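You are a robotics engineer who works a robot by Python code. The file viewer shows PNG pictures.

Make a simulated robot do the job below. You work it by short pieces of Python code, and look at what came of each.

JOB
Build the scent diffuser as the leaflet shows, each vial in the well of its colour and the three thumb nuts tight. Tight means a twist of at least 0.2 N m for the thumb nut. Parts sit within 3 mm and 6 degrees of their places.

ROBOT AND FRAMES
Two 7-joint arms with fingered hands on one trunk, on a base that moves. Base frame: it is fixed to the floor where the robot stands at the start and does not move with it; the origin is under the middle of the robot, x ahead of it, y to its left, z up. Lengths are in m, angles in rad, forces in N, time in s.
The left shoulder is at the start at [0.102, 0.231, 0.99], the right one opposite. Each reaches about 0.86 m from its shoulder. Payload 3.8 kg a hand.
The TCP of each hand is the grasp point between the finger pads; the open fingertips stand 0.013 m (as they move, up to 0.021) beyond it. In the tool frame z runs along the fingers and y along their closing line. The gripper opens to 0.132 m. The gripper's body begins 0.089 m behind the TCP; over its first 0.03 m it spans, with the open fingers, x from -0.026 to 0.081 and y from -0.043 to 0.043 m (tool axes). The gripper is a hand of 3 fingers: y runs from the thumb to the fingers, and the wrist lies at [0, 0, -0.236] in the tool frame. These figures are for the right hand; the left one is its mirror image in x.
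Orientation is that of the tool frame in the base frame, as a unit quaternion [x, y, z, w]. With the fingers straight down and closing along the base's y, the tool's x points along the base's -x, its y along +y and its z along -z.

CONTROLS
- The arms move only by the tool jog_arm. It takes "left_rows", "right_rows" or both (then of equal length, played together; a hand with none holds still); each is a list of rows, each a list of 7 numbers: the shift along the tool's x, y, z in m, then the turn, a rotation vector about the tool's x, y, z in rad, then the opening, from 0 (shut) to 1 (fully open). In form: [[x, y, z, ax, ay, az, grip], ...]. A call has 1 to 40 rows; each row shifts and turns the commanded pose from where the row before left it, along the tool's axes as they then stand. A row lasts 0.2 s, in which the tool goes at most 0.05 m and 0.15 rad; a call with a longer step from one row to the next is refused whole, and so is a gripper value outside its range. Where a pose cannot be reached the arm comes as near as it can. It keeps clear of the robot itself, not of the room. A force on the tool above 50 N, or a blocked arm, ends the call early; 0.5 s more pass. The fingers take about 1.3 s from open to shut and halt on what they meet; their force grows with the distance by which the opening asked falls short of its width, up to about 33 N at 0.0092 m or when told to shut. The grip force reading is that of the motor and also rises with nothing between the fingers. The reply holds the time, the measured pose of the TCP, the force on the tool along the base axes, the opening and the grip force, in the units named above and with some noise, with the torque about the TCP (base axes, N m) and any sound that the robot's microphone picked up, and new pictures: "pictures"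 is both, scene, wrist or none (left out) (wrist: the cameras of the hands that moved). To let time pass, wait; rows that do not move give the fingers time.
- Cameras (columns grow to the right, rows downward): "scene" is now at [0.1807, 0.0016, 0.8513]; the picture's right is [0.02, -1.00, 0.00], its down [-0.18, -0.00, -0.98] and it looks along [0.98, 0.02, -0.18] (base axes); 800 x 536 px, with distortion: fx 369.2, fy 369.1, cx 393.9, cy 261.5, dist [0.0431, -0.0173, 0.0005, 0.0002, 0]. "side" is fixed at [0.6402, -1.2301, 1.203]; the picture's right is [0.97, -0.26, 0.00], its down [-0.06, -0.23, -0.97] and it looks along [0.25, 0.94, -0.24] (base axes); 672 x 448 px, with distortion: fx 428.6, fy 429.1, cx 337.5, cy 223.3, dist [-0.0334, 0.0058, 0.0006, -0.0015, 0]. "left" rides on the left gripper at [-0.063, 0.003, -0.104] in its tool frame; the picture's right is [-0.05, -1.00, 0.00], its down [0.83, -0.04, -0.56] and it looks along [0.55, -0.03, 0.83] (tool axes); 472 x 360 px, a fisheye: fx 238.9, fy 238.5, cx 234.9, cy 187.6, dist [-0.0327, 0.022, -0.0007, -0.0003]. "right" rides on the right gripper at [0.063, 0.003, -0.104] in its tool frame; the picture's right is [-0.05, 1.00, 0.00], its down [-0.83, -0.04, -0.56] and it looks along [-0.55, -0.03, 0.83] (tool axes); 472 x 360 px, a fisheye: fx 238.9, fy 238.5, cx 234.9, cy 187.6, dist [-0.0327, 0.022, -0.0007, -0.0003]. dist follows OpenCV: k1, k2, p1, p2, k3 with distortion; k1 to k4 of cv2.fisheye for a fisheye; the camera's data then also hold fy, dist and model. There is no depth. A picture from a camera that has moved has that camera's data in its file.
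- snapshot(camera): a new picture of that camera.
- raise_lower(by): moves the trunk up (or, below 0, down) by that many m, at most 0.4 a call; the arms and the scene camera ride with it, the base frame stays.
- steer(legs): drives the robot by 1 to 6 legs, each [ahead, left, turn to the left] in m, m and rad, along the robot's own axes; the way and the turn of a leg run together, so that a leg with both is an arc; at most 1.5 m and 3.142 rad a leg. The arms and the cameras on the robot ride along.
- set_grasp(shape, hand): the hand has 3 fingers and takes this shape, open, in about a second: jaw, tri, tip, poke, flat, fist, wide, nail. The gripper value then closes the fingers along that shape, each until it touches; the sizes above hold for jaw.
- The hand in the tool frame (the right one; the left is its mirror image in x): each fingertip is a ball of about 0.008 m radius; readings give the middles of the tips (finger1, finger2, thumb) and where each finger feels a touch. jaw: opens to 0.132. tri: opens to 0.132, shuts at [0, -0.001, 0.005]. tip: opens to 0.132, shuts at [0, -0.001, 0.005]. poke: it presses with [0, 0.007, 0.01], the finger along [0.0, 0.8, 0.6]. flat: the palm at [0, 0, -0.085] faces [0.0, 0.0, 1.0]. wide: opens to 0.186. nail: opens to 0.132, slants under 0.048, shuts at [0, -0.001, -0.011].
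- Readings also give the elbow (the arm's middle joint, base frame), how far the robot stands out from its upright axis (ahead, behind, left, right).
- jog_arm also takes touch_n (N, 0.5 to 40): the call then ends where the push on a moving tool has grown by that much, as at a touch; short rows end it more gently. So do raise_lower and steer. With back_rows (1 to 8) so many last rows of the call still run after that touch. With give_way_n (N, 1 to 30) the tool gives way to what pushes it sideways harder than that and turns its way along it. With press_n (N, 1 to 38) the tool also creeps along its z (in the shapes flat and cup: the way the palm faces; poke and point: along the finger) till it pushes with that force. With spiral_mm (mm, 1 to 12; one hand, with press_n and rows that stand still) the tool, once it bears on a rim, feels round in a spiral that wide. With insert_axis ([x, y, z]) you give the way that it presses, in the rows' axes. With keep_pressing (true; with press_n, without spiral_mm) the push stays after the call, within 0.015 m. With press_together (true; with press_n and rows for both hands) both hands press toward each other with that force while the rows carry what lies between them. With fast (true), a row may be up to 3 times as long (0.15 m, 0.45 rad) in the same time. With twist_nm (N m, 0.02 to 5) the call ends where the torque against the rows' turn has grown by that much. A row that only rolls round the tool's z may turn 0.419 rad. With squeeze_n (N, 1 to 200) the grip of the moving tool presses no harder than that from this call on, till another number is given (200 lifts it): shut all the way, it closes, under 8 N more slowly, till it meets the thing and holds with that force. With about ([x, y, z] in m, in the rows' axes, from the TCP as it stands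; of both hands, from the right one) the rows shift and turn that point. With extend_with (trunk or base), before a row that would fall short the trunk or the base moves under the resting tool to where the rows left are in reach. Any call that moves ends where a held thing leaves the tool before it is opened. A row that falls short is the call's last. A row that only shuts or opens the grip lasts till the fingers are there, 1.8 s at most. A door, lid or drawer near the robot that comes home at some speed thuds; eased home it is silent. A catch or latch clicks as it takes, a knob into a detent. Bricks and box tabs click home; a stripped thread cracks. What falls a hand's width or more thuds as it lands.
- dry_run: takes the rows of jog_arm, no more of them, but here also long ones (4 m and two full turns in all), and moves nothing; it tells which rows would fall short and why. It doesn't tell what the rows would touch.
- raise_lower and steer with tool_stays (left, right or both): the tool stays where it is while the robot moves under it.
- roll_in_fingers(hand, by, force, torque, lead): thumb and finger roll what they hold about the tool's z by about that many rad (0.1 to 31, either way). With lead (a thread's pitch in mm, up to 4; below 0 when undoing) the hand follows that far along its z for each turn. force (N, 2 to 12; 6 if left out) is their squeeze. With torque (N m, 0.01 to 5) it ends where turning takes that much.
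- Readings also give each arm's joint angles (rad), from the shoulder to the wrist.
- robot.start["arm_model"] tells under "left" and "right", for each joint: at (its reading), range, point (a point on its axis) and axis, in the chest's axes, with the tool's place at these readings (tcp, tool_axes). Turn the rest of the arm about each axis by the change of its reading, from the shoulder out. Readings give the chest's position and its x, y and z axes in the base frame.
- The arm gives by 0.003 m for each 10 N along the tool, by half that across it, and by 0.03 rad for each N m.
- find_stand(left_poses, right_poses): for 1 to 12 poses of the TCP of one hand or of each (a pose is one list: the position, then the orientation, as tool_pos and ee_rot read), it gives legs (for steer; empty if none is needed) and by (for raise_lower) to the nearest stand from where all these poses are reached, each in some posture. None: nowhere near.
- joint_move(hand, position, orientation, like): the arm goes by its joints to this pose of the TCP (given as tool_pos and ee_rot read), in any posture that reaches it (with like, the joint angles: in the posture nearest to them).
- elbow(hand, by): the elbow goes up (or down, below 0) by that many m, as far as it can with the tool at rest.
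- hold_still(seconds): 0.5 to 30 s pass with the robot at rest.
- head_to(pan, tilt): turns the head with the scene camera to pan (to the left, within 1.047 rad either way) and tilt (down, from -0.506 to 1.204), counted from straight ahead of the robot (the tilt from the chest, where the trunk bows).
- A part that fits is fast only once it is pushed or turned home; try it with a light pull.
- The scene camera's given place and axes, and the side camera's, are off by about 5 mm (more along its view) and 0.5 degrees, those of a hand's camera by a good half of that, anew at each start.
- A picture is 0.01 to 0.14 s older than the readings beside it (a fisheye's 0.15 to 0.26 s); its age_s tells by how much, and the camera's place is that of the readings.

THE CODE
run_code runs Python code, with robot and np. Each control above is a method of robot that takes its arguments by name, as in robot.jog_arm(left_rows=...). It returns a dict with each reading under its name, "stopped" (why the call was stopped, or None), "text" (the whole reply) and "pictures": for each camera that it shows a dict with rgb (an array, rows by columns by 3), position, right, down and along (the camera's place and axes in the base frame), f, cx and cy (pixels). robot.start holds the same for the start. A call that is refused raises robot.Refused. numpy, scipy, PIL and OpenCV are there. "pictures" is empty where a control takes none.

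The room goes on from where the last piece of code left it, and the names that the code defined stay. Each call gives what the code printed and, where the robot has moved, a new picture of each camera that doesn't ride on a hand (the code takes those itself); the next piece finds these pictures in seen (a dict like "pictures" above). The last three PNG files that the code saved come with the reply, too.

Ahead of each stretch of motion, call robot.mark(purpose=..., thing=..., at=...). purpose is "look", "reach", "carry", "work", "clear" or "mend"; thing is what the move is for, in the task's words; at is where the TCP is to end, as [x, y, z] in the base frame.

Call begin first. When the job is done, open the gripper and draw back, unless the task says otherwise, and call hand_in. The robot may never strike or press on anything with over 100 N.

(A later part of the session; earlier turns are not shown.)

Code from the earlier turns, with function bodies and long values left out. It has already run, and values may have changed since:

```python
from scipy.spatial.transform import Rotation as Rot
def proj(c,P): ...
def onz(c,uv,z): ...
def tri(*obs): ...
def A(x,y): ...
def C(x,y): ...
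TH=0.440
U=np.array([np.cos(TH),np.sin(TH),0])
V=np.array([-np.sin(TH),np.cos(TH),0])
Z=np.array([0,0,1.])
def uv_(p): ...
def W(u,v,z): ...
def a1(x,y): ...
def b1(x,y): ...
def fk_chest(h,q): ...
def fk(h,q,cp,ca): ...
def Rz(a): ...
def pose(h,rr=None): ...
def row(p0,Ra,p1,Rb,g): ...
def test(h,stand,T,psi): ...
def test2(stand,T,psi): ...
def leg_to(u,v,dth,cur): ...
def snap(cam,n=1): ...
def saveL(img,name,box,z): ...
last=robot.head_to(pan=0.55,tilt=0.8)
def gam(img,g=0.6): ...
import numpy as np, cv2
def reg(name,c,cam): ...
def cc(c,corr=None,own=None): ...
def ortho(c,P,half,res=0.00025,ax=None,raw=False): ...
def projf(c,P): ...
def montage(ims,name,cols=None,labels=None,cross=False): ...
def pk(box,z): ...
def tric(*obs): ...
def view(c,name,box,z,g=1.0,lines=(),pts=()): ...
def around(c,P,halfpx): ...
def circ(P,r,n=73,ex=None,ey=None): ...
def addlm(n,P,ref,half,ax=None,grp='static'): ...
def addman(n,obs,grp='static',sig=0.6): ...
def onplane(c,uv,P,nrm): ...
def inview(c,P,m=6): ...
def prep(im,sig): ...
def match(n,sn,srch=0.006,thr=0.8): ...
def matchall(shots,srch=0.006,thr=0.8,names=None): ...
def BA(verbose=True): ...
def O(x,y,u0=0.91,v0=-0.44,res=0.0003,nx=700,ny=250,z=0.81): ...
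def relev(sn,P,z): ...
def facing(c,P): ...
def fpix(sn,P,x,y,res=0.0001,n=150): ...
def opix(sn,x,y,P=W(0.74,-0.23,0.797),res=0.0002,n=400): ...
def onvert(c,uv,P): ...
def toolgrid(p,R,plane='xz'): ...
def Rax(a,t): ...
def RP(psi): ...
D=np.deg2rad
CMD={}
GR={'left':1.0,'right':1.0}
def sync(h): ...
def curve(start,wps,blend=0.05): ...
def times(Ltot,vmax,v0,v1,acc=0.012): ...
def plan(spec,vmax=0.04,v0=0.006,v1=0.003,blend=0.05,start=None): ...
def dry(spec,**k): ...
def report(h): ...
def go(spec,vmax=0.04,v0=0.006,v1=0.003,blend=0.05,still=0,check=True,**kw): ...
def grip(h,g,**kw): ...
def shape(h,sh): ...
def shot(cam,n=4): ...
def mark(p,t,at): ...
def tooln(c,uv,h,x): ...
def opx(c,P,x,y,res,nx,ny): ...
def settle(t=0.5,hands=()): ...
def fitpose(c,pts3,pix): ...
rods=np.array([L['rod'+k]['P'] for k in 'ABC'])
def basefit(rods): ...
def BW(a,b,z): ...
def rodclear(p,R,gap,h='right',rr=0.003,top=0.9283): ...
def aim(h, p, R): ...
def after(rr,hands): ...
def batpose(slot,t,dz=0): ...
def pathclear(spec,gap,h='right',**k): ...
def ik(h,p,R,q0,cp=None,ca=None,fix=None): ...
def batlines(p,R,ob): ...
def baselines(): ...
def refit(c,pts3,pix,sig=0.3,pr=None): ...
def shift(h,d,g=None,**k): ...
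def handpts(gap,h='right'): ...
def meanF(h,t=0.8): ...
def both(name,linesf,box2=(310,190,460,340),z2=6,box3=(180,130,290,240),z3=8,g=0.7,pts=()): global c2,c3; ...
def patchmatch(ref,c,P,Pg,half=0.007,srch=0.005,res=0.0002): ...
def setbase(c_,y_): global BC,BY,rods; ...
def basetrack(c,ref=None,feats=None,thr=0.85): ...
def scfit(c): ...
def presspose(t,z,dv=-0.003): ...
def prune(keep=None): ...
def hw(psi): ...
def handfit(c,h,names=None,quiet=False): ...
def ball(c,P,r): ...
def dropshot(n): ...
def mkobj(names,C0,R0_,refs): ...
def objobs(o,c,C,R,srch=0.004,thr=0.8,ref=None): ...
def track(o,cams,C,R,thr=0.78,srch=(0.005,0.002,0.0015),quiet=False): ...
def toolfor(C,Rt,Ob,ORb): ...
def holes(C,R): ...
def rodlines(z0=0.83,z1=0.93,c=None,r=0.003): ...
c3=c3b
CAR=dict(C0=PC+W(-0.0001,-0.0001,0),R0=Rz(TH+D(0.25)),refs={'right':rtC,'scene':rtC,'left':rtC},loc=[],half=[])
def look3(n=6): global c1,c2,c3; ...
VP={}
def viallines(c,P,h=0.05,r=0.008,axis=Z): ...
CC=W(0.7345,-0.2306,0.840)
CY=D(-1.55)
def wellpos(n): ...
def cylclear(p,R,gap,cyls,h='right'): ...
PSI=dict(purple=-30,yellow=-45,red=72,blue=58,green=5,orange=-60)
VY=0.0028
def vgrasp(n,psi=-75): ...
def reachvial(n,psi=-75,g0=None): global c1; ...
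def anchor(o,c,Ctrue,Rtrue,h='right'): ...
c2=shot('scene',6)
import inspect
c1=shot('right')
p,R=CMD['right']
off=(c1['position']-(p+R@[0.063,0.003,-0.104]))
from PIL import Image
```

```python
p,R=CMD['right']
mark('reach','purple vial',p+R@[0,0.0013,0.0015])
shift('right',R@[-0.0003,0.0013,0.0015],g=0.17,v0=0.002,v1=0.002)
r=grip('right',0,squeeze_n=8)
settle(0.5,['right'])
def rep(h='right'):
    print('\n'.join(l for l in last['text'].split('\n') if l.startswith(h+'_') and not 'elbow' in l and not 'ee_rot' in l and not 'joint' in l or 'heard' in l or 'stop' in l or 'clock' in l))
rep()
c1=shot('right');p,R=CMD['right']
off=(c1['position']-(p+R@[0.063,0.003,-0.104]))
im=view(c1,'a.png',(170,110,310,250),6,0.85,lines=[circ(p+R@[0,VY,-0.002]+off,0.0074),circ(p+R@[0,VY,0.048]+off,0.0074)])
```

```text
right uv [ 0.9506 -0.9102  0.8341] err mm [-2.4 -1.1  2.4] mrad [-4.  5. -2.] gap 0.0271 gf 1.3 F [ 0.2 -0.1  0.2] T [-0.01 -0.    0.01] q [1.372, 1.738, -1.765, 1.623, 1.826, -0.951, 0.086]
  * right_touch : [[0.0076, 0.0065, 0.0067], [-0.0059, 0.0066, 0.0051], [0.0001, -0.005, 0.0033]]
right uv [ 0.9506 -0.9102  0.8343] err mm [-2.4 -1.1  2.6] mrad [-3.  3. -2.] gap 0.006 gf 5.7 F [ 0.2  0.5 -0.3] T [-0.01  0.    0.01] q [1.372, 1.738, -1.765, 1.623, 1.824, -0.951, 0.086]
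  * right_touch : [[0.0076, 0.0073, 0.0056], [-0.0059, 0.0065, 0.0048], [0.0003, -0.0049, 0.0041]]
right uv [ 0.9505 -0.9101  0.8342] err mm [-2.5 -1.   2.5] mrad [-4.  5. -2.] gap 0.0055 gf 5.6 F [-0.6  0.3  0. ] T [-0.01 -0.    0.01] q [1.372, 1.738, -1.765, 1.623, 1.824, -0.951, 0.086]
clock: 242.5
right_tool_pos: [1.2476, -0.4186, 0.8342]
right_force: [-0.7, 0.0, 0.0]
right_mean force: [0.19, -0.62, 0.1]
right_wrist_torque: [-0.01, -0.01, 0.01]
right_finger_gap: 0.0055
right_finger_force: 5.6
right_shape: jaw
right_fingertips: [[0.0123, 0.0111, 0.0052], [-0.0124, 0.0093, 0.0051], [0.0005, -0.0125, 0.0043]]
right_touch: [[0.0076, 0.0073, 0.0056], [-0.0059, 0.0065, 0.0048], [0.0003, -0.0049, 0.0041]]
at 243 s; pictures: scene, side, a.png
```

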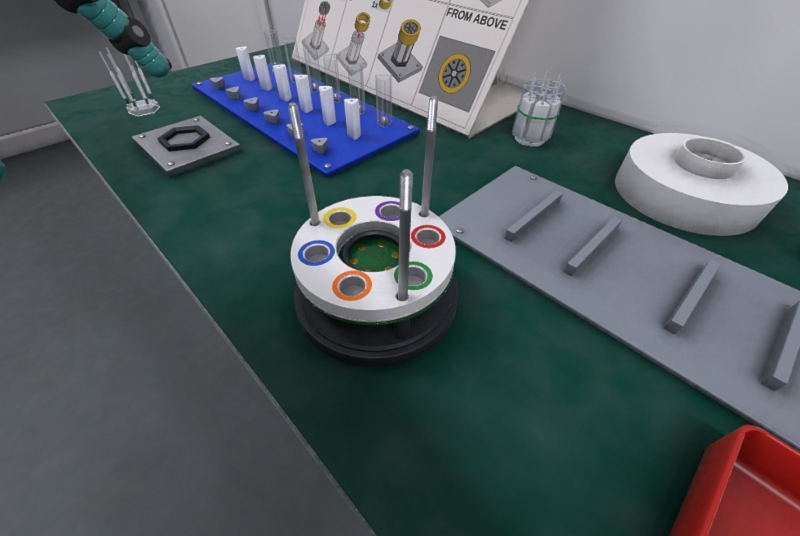

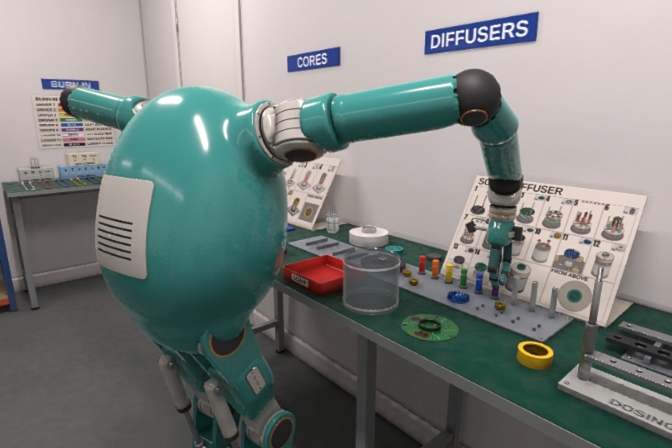

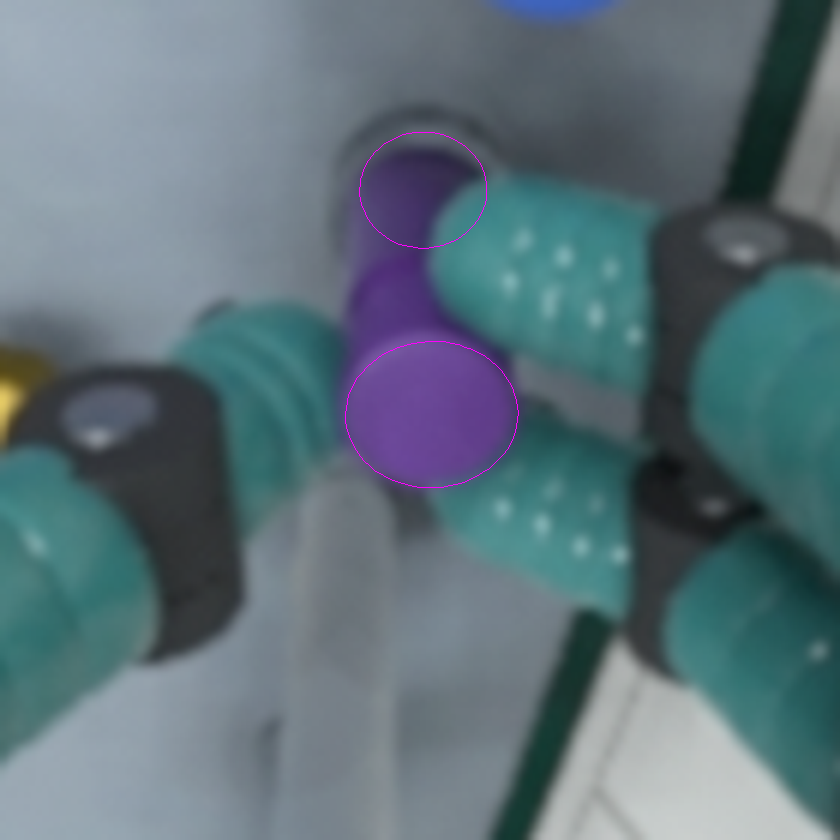

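```python
def overwell(n,zt=0.895):
    R=RP(D(PSI[n]));return wellpos(n)*[1,1,0]+Z*zt-R[:,1]*VY,R
def carryspec(n,zt=0.895):
    p,R=CMD['right'];pw,Rw=overwell(n,zt)
    Rm=R@Rot.from_rotvec(Rot.from_matrix(R.T@Rw).as_rotvec()*0.75).as_matrix()
    spec={'right':[(p+Z*0.018,R,0),(p*[1,1,0]+Z*0.95,R,0),(W(0.84,-0.42,0.995),Rm,0),(pw*[1,1,0]+Z*0.995,Rw,0),(pw,Rw,0)]}
    k=dict(blend=[0.002,0.05,0.08,0.012],v0=0.003,v1=0.002)
    return spec,k,pw
spec,k,pw=carryspec('purple')
_,poses=plan(spec,**k)
for p_,R_,g_ in poses['right']: print(uv_(p_).round(4),end=' ')
print(pathclear(spec,0.006,**k))
def vialrod(poses):
    m=[]
    for p_,R_,g_ in poses:
        b=p_+R_@[0,VY,0.048]
        m.append(min(np.hypot(max(0,np.linalg.norm((b-rd)[:2])-0.011),max(0,b[2]-0.930)) for rd in rods))
    return round(min(m)*1000,1)
print(vialrod(poses['right']))
```

```text
[ 0.9529 -0.9091  0.8317] [ 0.9529 -0.9091  0.8404] [ 0.9529 -0.9091  0.8606] [ 0.9529 -0.9091  0.8923] [ 0.9518 -0.9043  0.9269] [ 0.9474 -0.885   0.9479] [ 0.9396 -0.8511  0.9553] [ 0.9308 -0.8131  0.9588] [ 0.922  -0.7751  0.9623] [ 0.9132 -0.7371  0.9658] [ 0.9044 -0.6991  0.9693] [ 0.8957 -0.661   0.9728] [ 0.8869 -0.623   0.9763] [ 0.8781 -0.585   0.9798] [ 0.8693 -0.547   0.9833] [ 0.8605 -0.5089  0.9868] [ 0.8515 -0.471   0.9901] [ 0.8416 -0.4332  0.9926] [ 0.8307 -0.3957  0.9942] [ 0.8188 -0.3585  0.9949] [ 0.8062 -0.3214  0.995 ] [ 0.7935 -0.2843  0.995 ] [ 0.7807 -0.2473  0.995 ] [ 0.7696 -0.2149  0.99  ] [ 0.7691 -0.2135  0.9527] [ 0.7691 -0.2135  0.9219] [ 0.7691 -0.2135  0.9027] [ 0.7691 -0.2135  0.895 ] (28, np.float64(10.7), array([217., 183., 151., 118.,  86.,  60.,  51.,  49.,  18.,  11.,  11.,  11.]))
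15.6
at 243 s; pictures: none, as the robot has not moved
```

```python
def carryspec(n,zt=0.895,zh=1.003,via=(0.83,-0.42)):
    p,R=CMD['right'];pw,Rw=overwell(n,zt)
    Rm=R@Rot.from_rotvec(Rot.from_matrix(R.T@Rw).as_rotvec()*0.75).as_matrix()
    spec={'right':[(p+Z*0.018,R,0),(p*[1,1,0]+Z*0.95,R,0),(W(via[0],via[1],zh),Rm,0),(pw*[1,1,0]+Z*zh,Rw,0),(pw,Rw,0)]}
    k=dict(blend=[0.002,0.05,0.08,0.022],v0=0.003,v1=0.002)
    return spec,k,pw
spec,k,pw=carryspec('purple')
_,poses=plan(spec,**k);print(vialrod(poses['right']),pathclear(spec,0.006,**k))
mark('carry','purple vial',pw-Z*0.0165)
go(spec,still=2,**k);rep()
def vlook(n,name='a.png'):
    look3();p,R=CMD['right'];top=p+R@[0,VY,-0.002]
    w=wellpos(n);ls=[circ(top,0.0074),circ(top-Z*0.05,0.0074),circ(w,0.0085)]
    x2,y2=projf(c2,w+Z*0.022).ravel();x3,y3=projf(c3,w+Z*0.022).ravel()
    off=(c1['position']-(p+R@[0.063,0.003,-0.104]))
    montage([view(c2,None,(int(x2-35),int(y2-50),int(x2+35),int(y2+50)),8,0.8,lines=ls),view(c3,None,(int(x3-28),int(y3-40),int(x3+28),int(y3+40)),10,0.8,lines=ls),view(c1,None,(190,110,290,210),8,0.85,lines=[l+off for l in ls])],name)
vlook('purple')
```

```text
15.6 (28, np.float64(10.7), array([212., 178., 147., 118.,  87.,  65.,  59.,  50.,  18.,  11.,  11.,  11.]))
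  * right_touch : [[0.0064, 0.0083, 0.0039], [-0.0061, 0.0077, 0.0047], [0.0005, -0.0033, 0.0037]]
right uv [ 0.7687 -0.2139  0.8919] err mm [-0.4 -0.4 -3.1] mrad [-7. -1. -2.] gap 0.0059 gf 8.1 F [1.  0.6 0.5] T [-0.02 -0.   -0.04] q [1.911, 0.124, -1.557, 1.332, 1.719, -1.304, 0.789]
clock: 249.7
right_tool_pos: [0.7866, 0.1339, 0.8919]
right_force: [0.6, 1.0, 0.5]
right_mean force: [-0.31, 0.36, -0.14]
right_wrist_torque: [-0.02, -0.01, -0.04]
right_finger_gap: 0.0059
right_finger_force: 8.1
right_shape: jaw
right_fingertips: [[0.0123, 0.0111, 0.0052], [-0.0124, 0.0093, 0.0051], [0.0002, -0.0115, 0.0039]]
right_touch: [[0.0064, 0.0083, 0.0039], [-0.0061, 0.0077, 0.0047], [0.0005, -0.0033, 0.0037]]
at 253 s; pictures: scene, side
```

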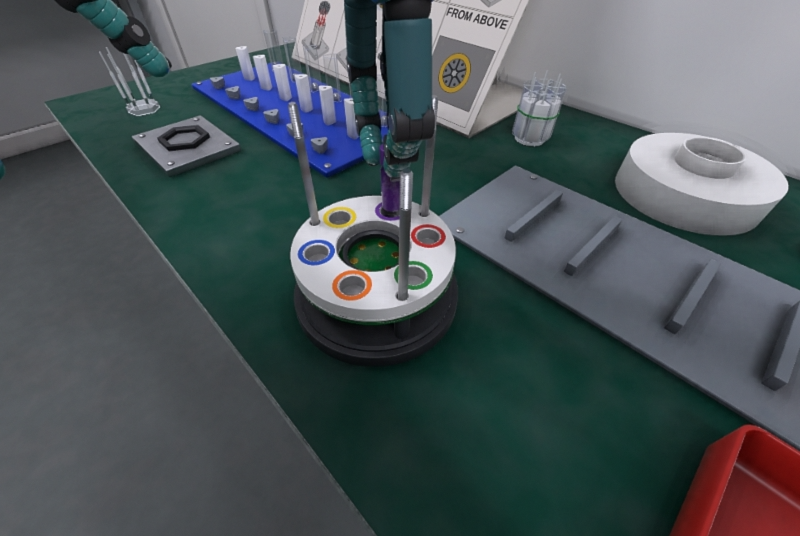

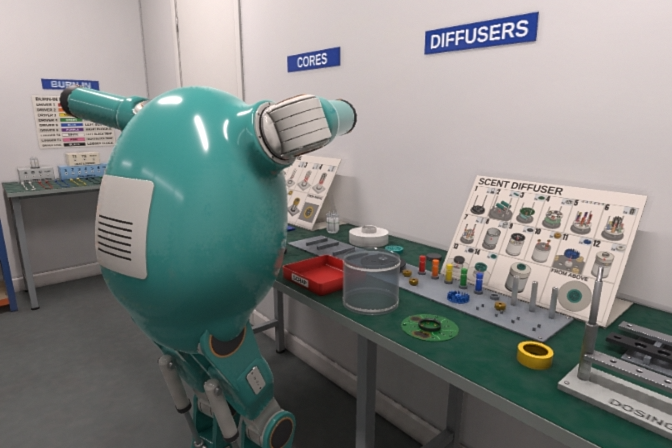

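View /tmp/a.png

```text
The path /tmp/a.png does not exist. Please provide a valid path.
```

```python
import os;print(os.getcwd(),os.listdir('.')[:50])
vlook('purple','a2.png')
```

```text
/workdir/runs/start0 ['now.json', '.link', '.new', 'a.png', '.mark', 'c.png', '.shown', 'printed.txt', 'pics', 'b.png']
at 260 s; pictures: none, as the robot has not moved
```

```python
print(os.listdir('.'),os.listdir('pics')[-10:])
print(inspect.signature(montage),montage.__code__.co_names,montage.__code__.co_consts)
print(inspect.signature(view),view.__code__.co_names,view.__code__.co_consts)
```

```text
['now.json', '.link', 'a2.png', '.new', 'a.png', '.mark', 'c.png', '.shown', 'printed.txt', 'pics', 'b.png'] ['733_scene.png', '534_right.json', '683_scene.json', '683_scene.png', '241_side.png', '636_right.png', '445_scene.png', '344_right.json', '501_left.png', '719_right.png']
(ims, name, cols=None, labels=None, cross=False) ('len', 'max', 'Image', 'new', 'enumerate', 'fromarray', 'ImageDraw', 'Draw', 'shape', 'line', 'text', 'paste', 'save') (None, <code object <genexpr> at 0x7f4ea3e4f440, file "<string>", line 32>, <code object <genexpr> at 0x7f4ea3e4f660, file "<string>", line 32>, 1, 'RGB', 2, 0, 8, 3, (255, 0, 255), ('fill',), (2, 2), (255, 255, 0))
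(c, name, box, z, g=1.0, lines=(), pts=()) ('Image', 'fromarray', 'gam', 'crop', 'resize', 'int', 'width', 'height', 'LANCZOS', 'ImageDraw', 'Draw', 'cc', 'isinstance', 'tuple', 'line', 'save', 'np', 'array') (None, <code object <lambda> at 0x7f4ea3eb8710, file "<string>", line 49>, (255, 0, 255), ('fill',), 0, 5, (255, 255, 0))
at 260 s; pictures: none, as the robot has not moved
```

View /workdir/runs/start0/a2.png

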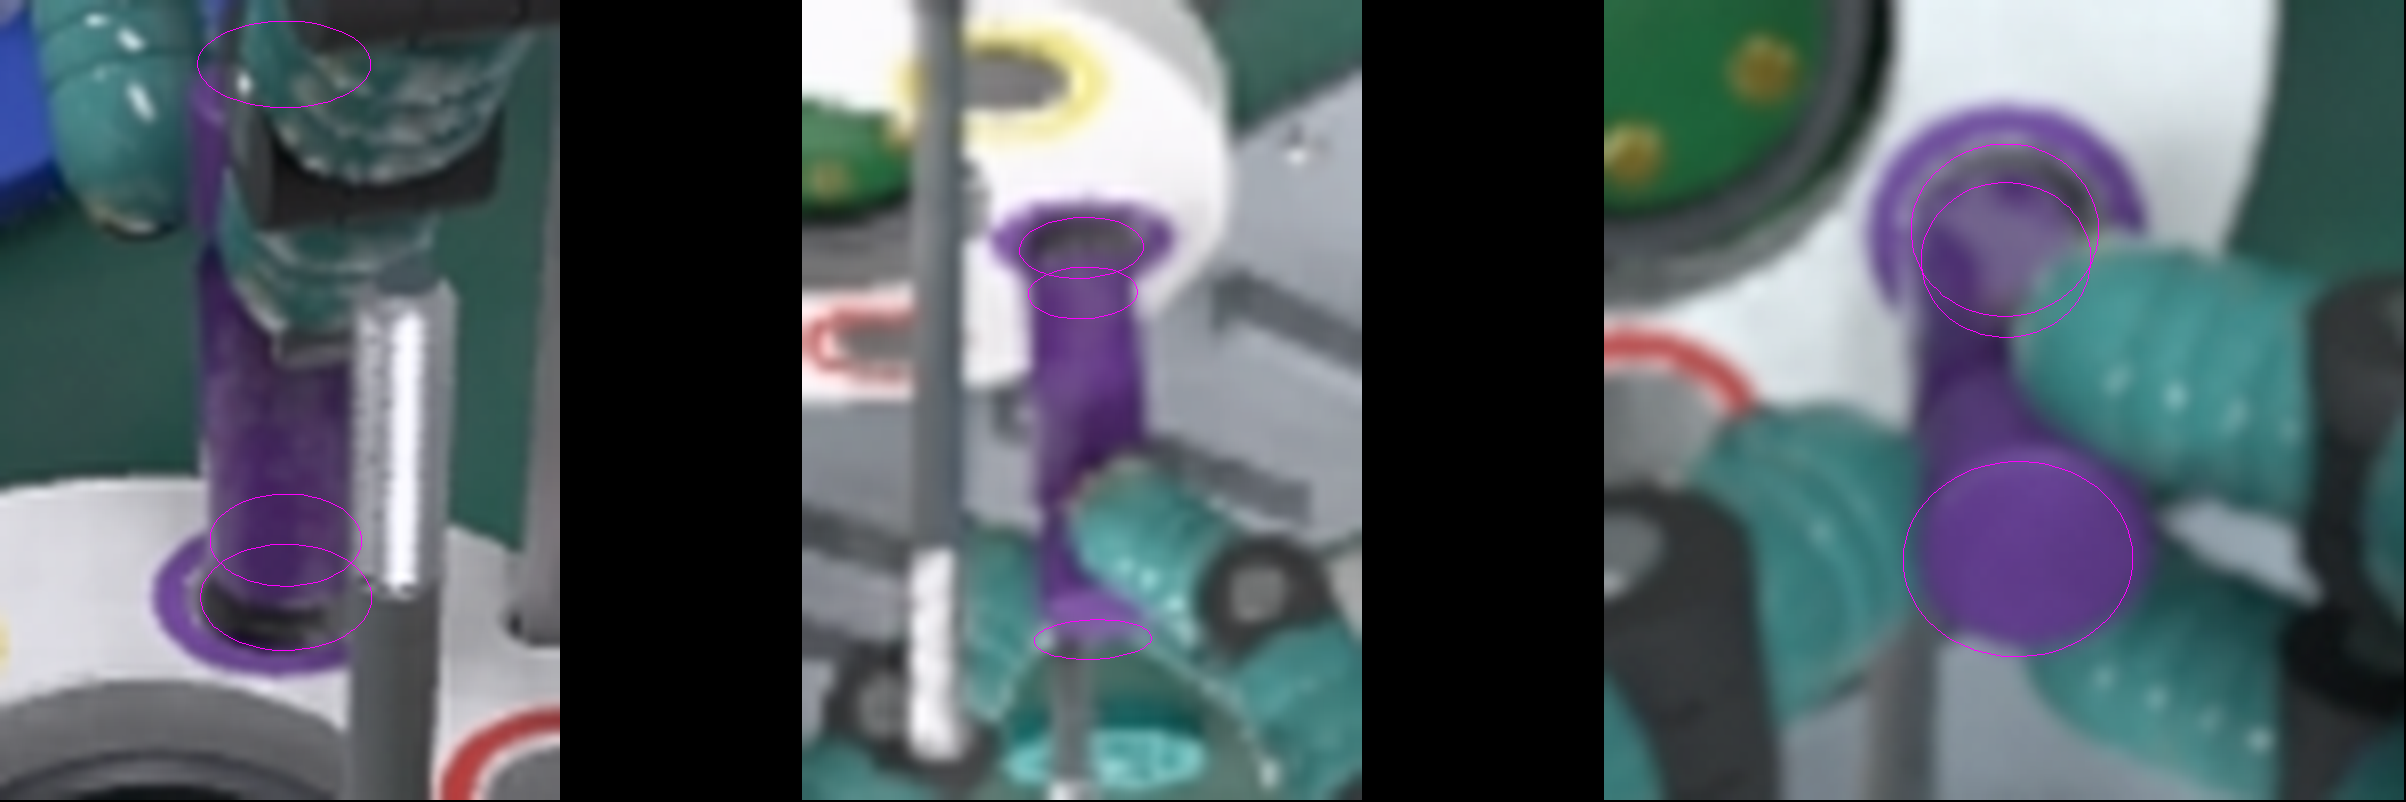

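```python
def vlook(n,name='a.png'):
    look3();p,R=CMD['right'];top=p+R@[0,VY,-0.002]
    w=wellpos(n);ls=[circ(top,0.0074),circ(top-Z*0.05,0.0074),circ(w,0.0085)]
    x2,y2=projf(c2,w+Z*0.022).ravel();x3,y3=projf(c3,w+Z*0.022).ravel()
    off=(c1['position']-(p+R@[0.063,0.003,-0.104]))
    ims=[view(c2,None,(int(x2-30),int(y2-48),int(x2+30),int(y2+48)),8,0.8,lines=ls),view(c3,None,(int(x3-24),int(y3-38),int(x3+24),int(y3+38)),10,0.8,lines=ls),view(c1,None,(205,112,275,208),8,0.85,lines=[l+off for l in ls])]
    H=max(i.shape[0] for i in ims)
    Image.fromarray(np.hstack([np.pad(i,((0,H-i.shape[0]),(0,4),(0,0))) for i in ims])).save(name)
sr=cc(c2)['right']*[1,1,0];sr/=np.linalg.norm(sr);print(sr)
p,R=CMD['right']
go({'right':[(p-sr*0.0006-Z*0.002,R,0),(p-sr*0.0006-Z*0.018,R,0)]},vmax=0.002,v0=0.001,v1=0.001,blend=0.0005,touch_n=3)
settle(0.5,['right']);rep()
vlook('purple')
```

```text
[ 0.9478 -0.3189  0.    ]
  * right_touch : [[0.0068, 0.0084, 0.0048], [-0.0056, 0.0079, 0.0046], [0.0, -0.0048, 0.0039]]
right uv [ 0.7691 -0.2122  0.8777] err mm [0.4 0.9 0.7] mrad [-5. -2. -2.] gap 0.0057 gf 7.8 F [ 0.5 -0.8  2.5] T [-0.   -0.01  0.03] q [1.885, 0.108, -1.573, 1.318, 1.698, -1.286, 0.787]
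  * right_touch : [[0.0075, 0.0079, 0.0052], [-0.0056, 0.0081, 0.005], [0.0001, -0.0048, 0.0035]]
right uv [ 0.7689 -0.2122  0.8776] err mm [0.2 0.8 0.6] mrad [-7. -1. -2.] gap 0.0061 gf 8.1 F [ 0.4 -1.1  2.1] T [ 0.02 -0.03  0.01] q [1.885, 0.108, -1.573, 1.319, 1.698, -1.286, 0.787]
clock: 267.6
right_tool_pos: [0.7861, 0.1355, 0.8776]
right_force: [0.8, -0.8, 2.1]
right_mean force: [-0.02, -0.33, 2.61]
right_wrist_torque: [0.03, -0.02, 0.01]
right_finger_gap: 0.0061
right_finger_force: 8.1
right_shape: jaw
right_fingertips: [[0.0123, 0.0111, 0.0052], [-0.0124, 0.0093, 0.0051], [0.0002, -0.0115, 0.0039]]
right_touch: [[0.0075, 0.0079, 0.0052], [-0.0056, 0.0081, 0.005], [0.0001, -0.0048, 0.0035]]
at 271 s; pictures: scene, side, a.png
```

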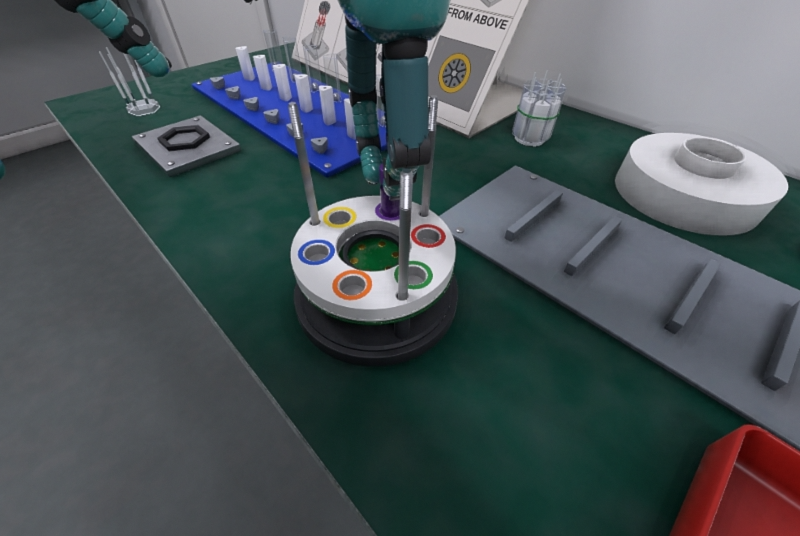

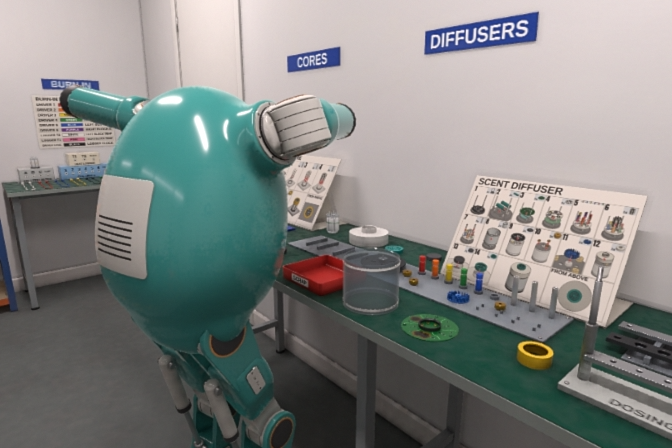

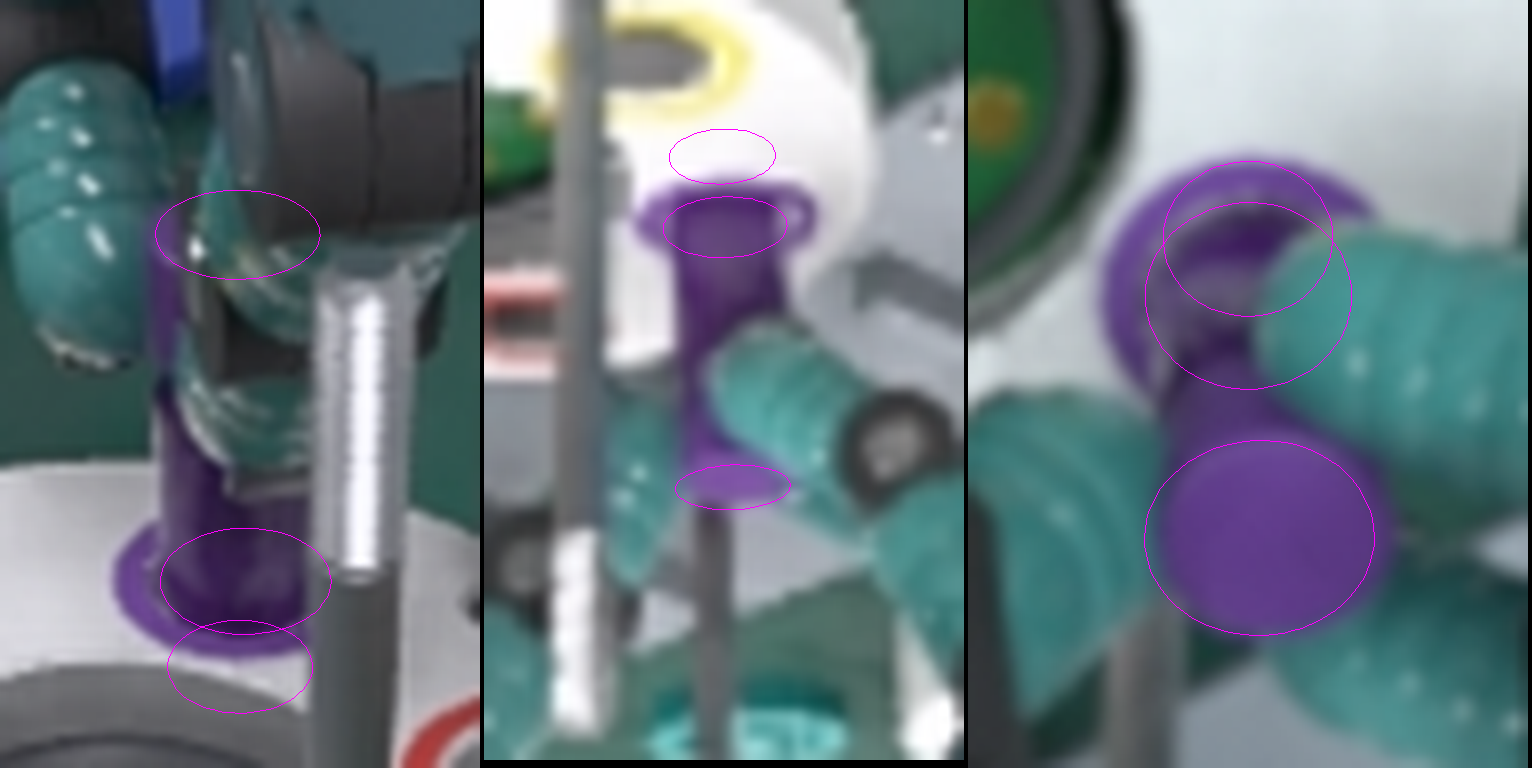

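```python
def vrelease(n):
    p,R=CMD['right'];mark('clear',n+' vial',p+Z*0.1)
    print(rodclear(p,R,0.02))
    grip('right',0.15)
def reachvial(n,psi=-75,dv=np.zeros(3),name='b.png'):
    p,R=CMD['right'];pg,Rg=vgrasp(n,psi);g0=GR['right'];pg=pg+dv
    Rm=R@Rot.from_rotvec(Rot.from_matrix(R.T@Rg).as_rotvec()*0.25).as_matrix()
    spec={'right':[(p+Z*0.015,R,g0),(p*[1,1,0]+Z*0.985,R,g0),(W(0.83,-0.42,0.985),Rm,0.22),(pg*[1,1,0]+Z*0.93,Rg,0.22),(pg,Rg,0.22)]}
    k=dict(blend=[0.002,0.03,0.08,0.05],v0=0.004,v1=0.002)
    print('clear',pathclear(spec,0.02,**k)[:2])
    mark('reach',n+' vial',pg);go(spec,still=2,**k)
    vpic(name)
def vpic(name='b.png'):
    global c1
    c1=shot('right');p,R=CMD['right'];off=(c1['position']-(p+R@[0.063,0.003,-0.104]))
    view(c1,name,(180,120,300,240),6,0.85,lines=[circ(p+R@[0,VY,-0.002]+off,0.0074),circ(p+R@[0,VY,0.048]+off,0.0074)])
vrelease('purple')
DV=U*0.0013+V*0.0001-Z*0.0015
reachvial('yellow',dv=DV)
```

```text
[(np.float64(38.5), [0.012, 0.018, 0.005]), (np.float64(15.9), [0.0, -0.018, 0.003]), (np.float64(26.8), [0.0, -0.044, -0.047])]
right uv [ 0.7687 -0.2125  0.8755] err mm [ 0.   0.6 -1.5] mrad [-7. -1. -2.] gap 0.02 gf 0.1 F [ 0.5  0.4 -0.1] T [ 0.01 -0.02  0.  ] q [1.885, 0.108, -1.574, 1.318, 1.696, -1.286, 0.787]
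clear (24, np.float64(15.9))
right uv [ 0.9511 -0.778   0.8331] err mm [-0.8 -1.1  1.4] mrad [-4.  5.  4.] gap 0.0277 gf 0.1 F [ 0.3  0.7 -0.6] T [ 0.   -0.01  0.04] q [1.475, 1.574, -1.751, 1.829, 1.641, -1.002, 0.527]
at 279 s; pictures: scene, side, b.png
```

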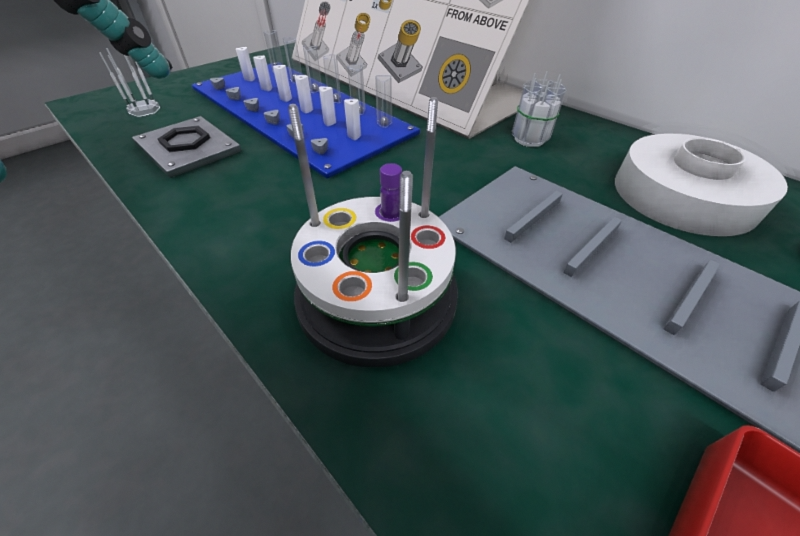

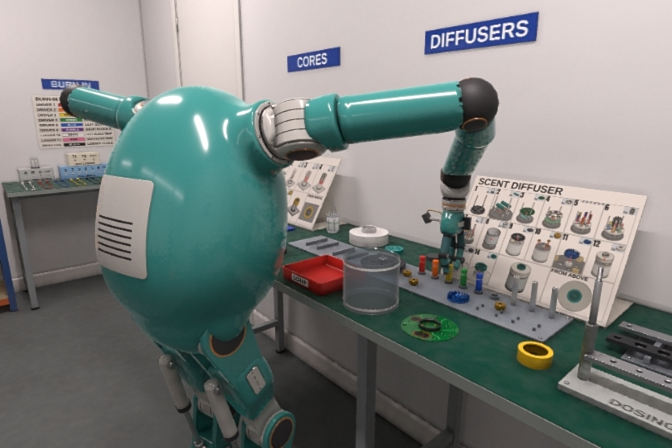

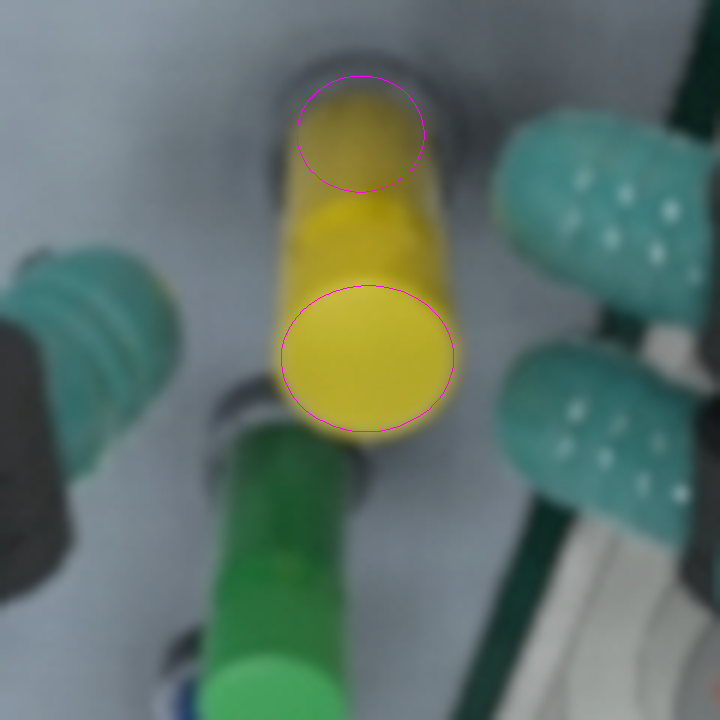

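```python
def carryvial(n,dv=np.zeros(3),via=(0.83,-0.42),zt=0.896):
    grip('right',0,squeeze_n=8)
    assert 'right_touch' in last and len(last['right_touch'])>=2 and last['right_finger_gap']>0.003, last['text']
    p,R=CMD['right'];pw,Rw=overwell(n,zt);pw=pw+dv;zh=1.003
    Rm=R@Rot.from_rotvec(Rot.from_matrix(R.T@Rw).as_rotvec()*0.75).as_matrix()
    spec={'right':[(p+Z*0.018,R,0),(p*[1,1,0]+Z*0.95,R,0),(W(via[0],via[1],zh),Rm,0),(pw*[1,1,0]+Z*zh,Rw,0),(pw,Rw,0)]}
    k=dict(blend=[0.002,0.05,0.08,0.022],v0=0.003,v1=0.002)
    _,poses=plan(spec,**k);a=vialrod(poses['right']);b=pathclear(spec,0.006,**k)[1];print('clear',a,b)
    assert a>4 and b>4
    mark('carry',n+' vial',pw-Z*0.018)
    go(spec,still=2,**k)
    vlook(n)
carryvial('yellow',dv=-sr*0.0006)
```

```text
* right_touch : [[0.0053, 0.006, 0.0056], [-0.0068, 0.0054, 0.004], [0.0003, -0.0057, 0.004]]
right uv [ 0.9514 -0.7781  0.8334] err mm [-0.5 -1.2  1.7] mrad [-4.  5.  4.] gap 0.0074 gf 5.8 F [-0.2 -0.4  0.3] T [ 0.01 -0.04 -0.02] q [1.477, 1.576, -1.751, 1.829, 1.642, -1.004, 0.527]
clear 7.5 4.0
Traceback (most recent call last):
  File "code83", line 13, in <module>
    carryvial('yellow',dv=-sr*0.0006)
    ~~~~~~~~~^^^^^^^^^^^^^^^^^^^^^^^^
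  File "code83", line 9, in carryvial
    assert a>4 and b>4
           ^^^^^^^^^^^
AssertionError
at 284 s; pictures: scene, side
```

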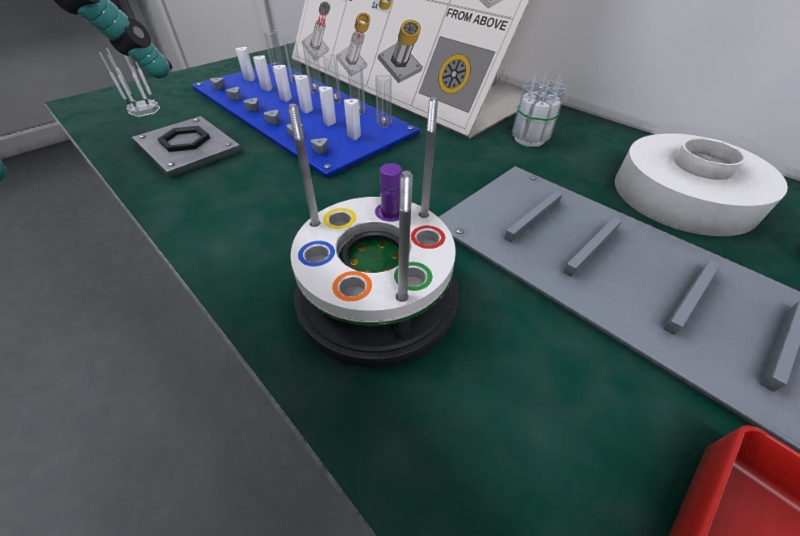

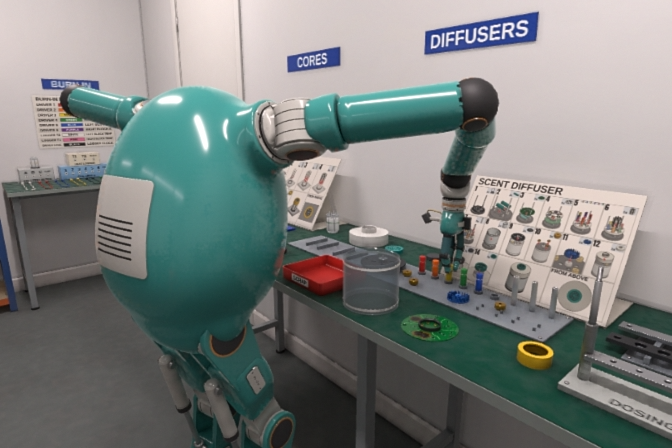

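```python
placed=['purple']
def vscan(n,psis):
    for ps in psis:
        R=RP(D(ps));p0=wellpos(n)*[1,1,0]-R[:,1]*VY
        a=[min(x[0] for x in rodclear(p0+Z*z,R,0.007)) for z in np.arange(0.876,0.95,0.004)]
        b=[min(x[0] for x in rodclear(p0+Z*z,R,0.018)) for z in np.arange(0.876,0.95,0.004)]
        cy=[(wellpos(m),0.0078,0.880) for m in placed]
        print(n,ps,'shut',min(a),'at',round(0.876+0.004*np.argmin(a),3),'end',a[0],'| open',min(b),'end',b[0],'| vials',cylclear(p0+Z*0.876,R,0.018,cy).min().round(1))
vscan('yellow',range(-75,-15,5))
vscan('yellow',range(90,160,5))
```

```text
yellow -75 shut 0.9 at 0.876 end 0.9 | open 2.0 end 2.0 | vials 3.0
yellow -70 shut 2.2 at 0.876 end 2.2 | open 3.6 end 3.6 | vials 4.4
yellow -65 shut 3.4 at 0.876 end 3.4 | open 5.1 end 5.1 | vials 6.0
yellow -60 shut 4.6 at 0.876 end 4.6 | open 6.6 end 6.6 | vials 7.8
yellow -55 shut 5.8 at 0.876 end 5.8 | open 8.1 end 8.1 | vials 9.3
yellow -50 shut 5.9 at 0.876 end 5.9 | open 9.6 end 9.6 | vials 10.6
yellow -45 shut 4.7 at 0.876 end 4.7 | open 9.9 end 9.9 | vials 12.0
yellow -40 shut 3.4 at 0.876 end 3.4 | open 8.5 end 8.5 | vials 13.4
yellow -35 shut 2.2 at 0.876 end 2.2 | open 7.1 end 7.1 | vials 14.9
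yellow -30 shut 0.9 at 0.876 end 0.9 | open 5.7 end 5.7 | vials 16.5
yellow -25 shut -0.4 at 0.876 end -0.4 | open 4.2 end 4.2 | vials 18.1
yellow -20 shut -1.7 at 0.876 end -1.7 | open 2.7 end 2.7 | vials 19.7
yellow 90 shut -7.6 at 0.876 end -7.6 | open -7.6 end -7.6 | vials 8.4
yellow 95 shut -9.1 at 0.876 end -9.1 | open -9.2 end -9.2 | vials 10.2
yellow 100 shut -10.6 at 0.876 end -10.6 | open -10.2 end -10.2 | vials 12.1
yellow 105 shut -10.3 at 0.876 end -10.3 | open -11.0 end -11.0 | vials 14.1
yellow 110 shut -9.9 at 0.876 end -9.9 | open -9.7 end -9.7 | vials 16.0
yellow 115 shut -8.6 at 0.876 end -8.6 | open -8.1 end -8.1 | vials 17.9
yellow 120 shut -7.8 at 0.876 end -7.8 | open -6.4 end -6.4 | vials 19.7
yellow 125 shut -6.8 at 0.876 end -6.8 | open -4.8 end -4.8 | vials 21.5
yellow 130 shut -6.1 at 0.876 end -6.1 | open -3.2 end -3.2 | vials 21.9
yellow 135 shut -5.1 at 0.876 end -5.1 | open -1.6 end -1.6 | vials 20.3
yellow 140 shut -3.9 at 0.876 end -3.9 | open -0.1 end -0.1 | vials 18.7
yellow 145 shut -2.7 at 0.876 end -2.7 | open 1.5 end 1.5 | vials 17.1
yellow 150 shut -1.4 at 0.876 end -1.4 | open 3.0 end 3.0 | vials 15.5
yellow 155 shut -0.1 at 0.876 end -0.1 | open 4.5 end 4.5 | vials 14.0
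at 284 s; pictures: none, as the robot has not moved
```

```python
PSI['yellow']=-53
def carryvial(n,dv=np.zeros(3),via=(0.83,-0.42),zt=0.896,dogrip=True):
    p,R=CMD['right'];pw,Rw=overwell(n,zt);pw=pw+dv;zh=1.003
    Rm=R@Rot.from_rotvec(Rot.from_matrix(R.T@Rw).as_rotvec()*0.75).as_matrix()
    spec={'right':[(p+Z*0.018,R,0),(p*[1,1,0]+Z*0.95,R,0),(W(via[0],via[1],zh),Rm,0),(pw*[1,1,0]+Z*zh,Rw,0),(pw,Rw,0)]}
    k=dict(blend=[0.002,0.05,0.08,0.022],v0=0.003,v1=0.002)
    _,poses=plan(spec,**k);a=vialrod(poses['right']);b=pathclear(spec,0.007,**k)[1];print('clear',a,b)
    assert a>4 and b>4
    if dogrip:
        grip('right',0,squeeze_n=8)
        assert 'right_touch' in last and len(last['right_touch'])>=2 and last['right_finger_gap']>0.003, last['text']
    mark('carry',n+' vial',pw-Z*0.018)
    go(spec,still=2,**k)
    vlook(n)
carryvial('yellow',dv=np.zeros(3),dogrip=False)
```

```text
clear 8.1 6.3
  * right_touch : [[0.0056, 0.0072, 0.0066], [-0.0063, 0.007, 0.0049], [-0.0007, -0.0045, 0.0036]]
right uv [ 0.7347 -0.1901  0.895 ] err mm [ 1.4  1.2 -1. ] mrad [-3.  3. -8.] gap 0.0043 gf 5.3 F [ 0.4 -0.4 -0.3] T [0.01 0.03 0.  ] q [1.962, 0.031, -1.573, 1.283, 1.77, -1.285, 1.234]
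at 294 s; pictures: scene, side, a.png
```

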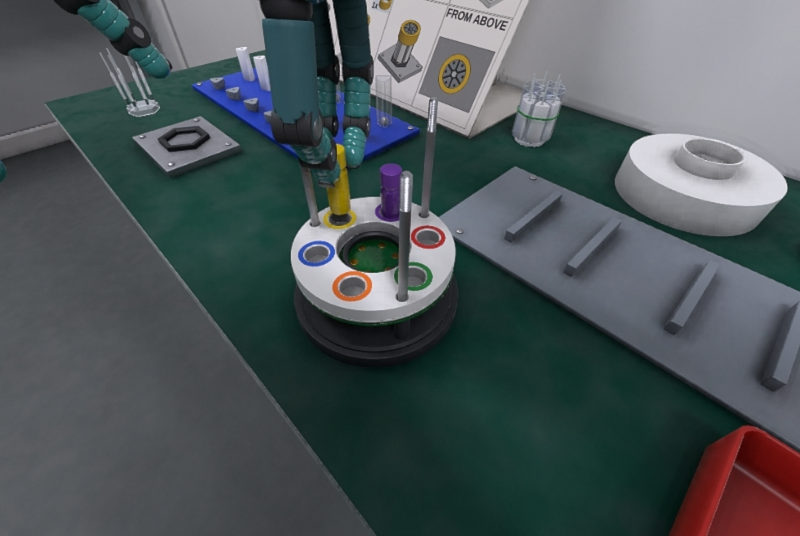

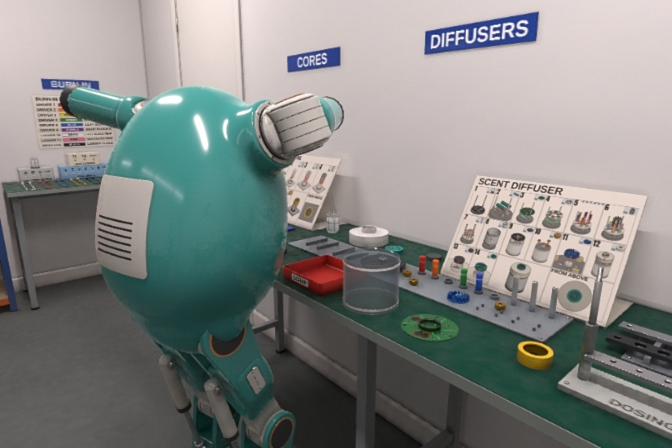

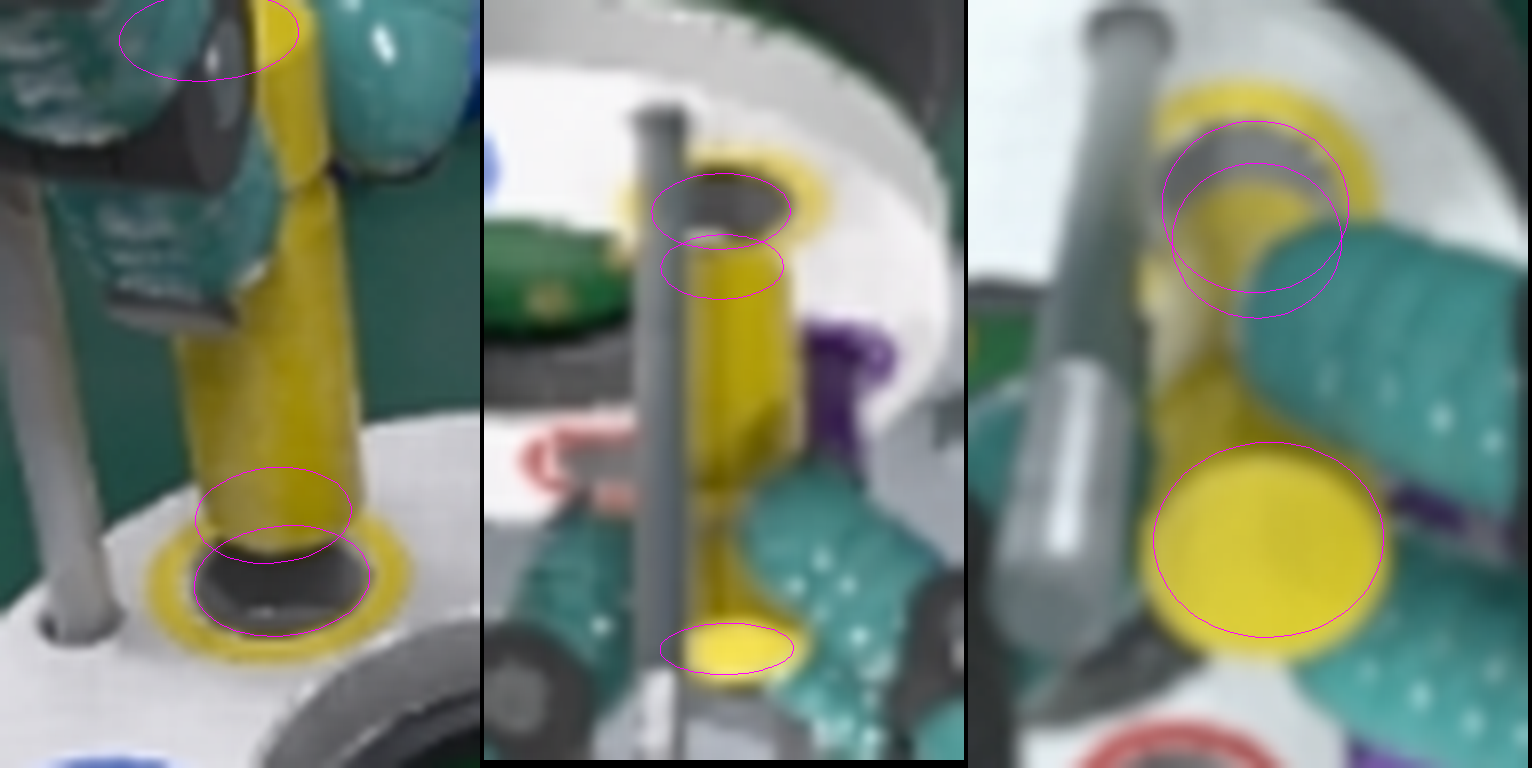

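```python
def lat(P,cams,mm):
    A=[]
    for c in cams:
        c_=cc(c);d=P-c_['position'];e=np.cross(d,Z);e/=np.linalg.norm(e)
        if e@c_['right']<0:e=-e
        A.append(e[:2])
    x=np.linalg.lstsq(np.array(A),np.array(mm)/1000,rcond=None)[0];print('dirs',np.round(A,2).tolist(),'d mm',(x*1000).round(2));return np.array([x[0],x[1],0])
def vdown(n,d,dz=0.021):
    p,R=CMD['right']
    go({'right':[(p+d-Z*0.003,R,0),(p+d-Z*dz,R,0)]},vmax=0.002,v0=0.001,v1=0.001,blend=0.0005,touch_n=2.5)
    print('stopped',last['stopped'])
    vlook(n)
d=lat(wellpos('yellow'),[c2,c3],[-1.1,-0.5])
vdown('yellow',d)
```

```text
dirs [[0.99, -0.14], [0.37, 0.93]] d mm [-1.12 -0.09]
  * right_touch : [[0.0056, 0.0075, 0.0064], [-0.0075, 0.0074, 0.0044], [0.0004, -0.005, 0.0038]]
right uv [ 0.7324 -0.1907  0.8758] err mm [0.1 0.2 0.8] mrad [-3.  3. -8.] gap 0.0036 gf 5.6 F [0.1 0.5 2.5] T [0.04 0.   0.  ] q [1.929, 0.012, -1.595, 1.272, 1.742, -1.26, 1.241]
stopped None
at 304 s; pictures: scene, side, a.png
```

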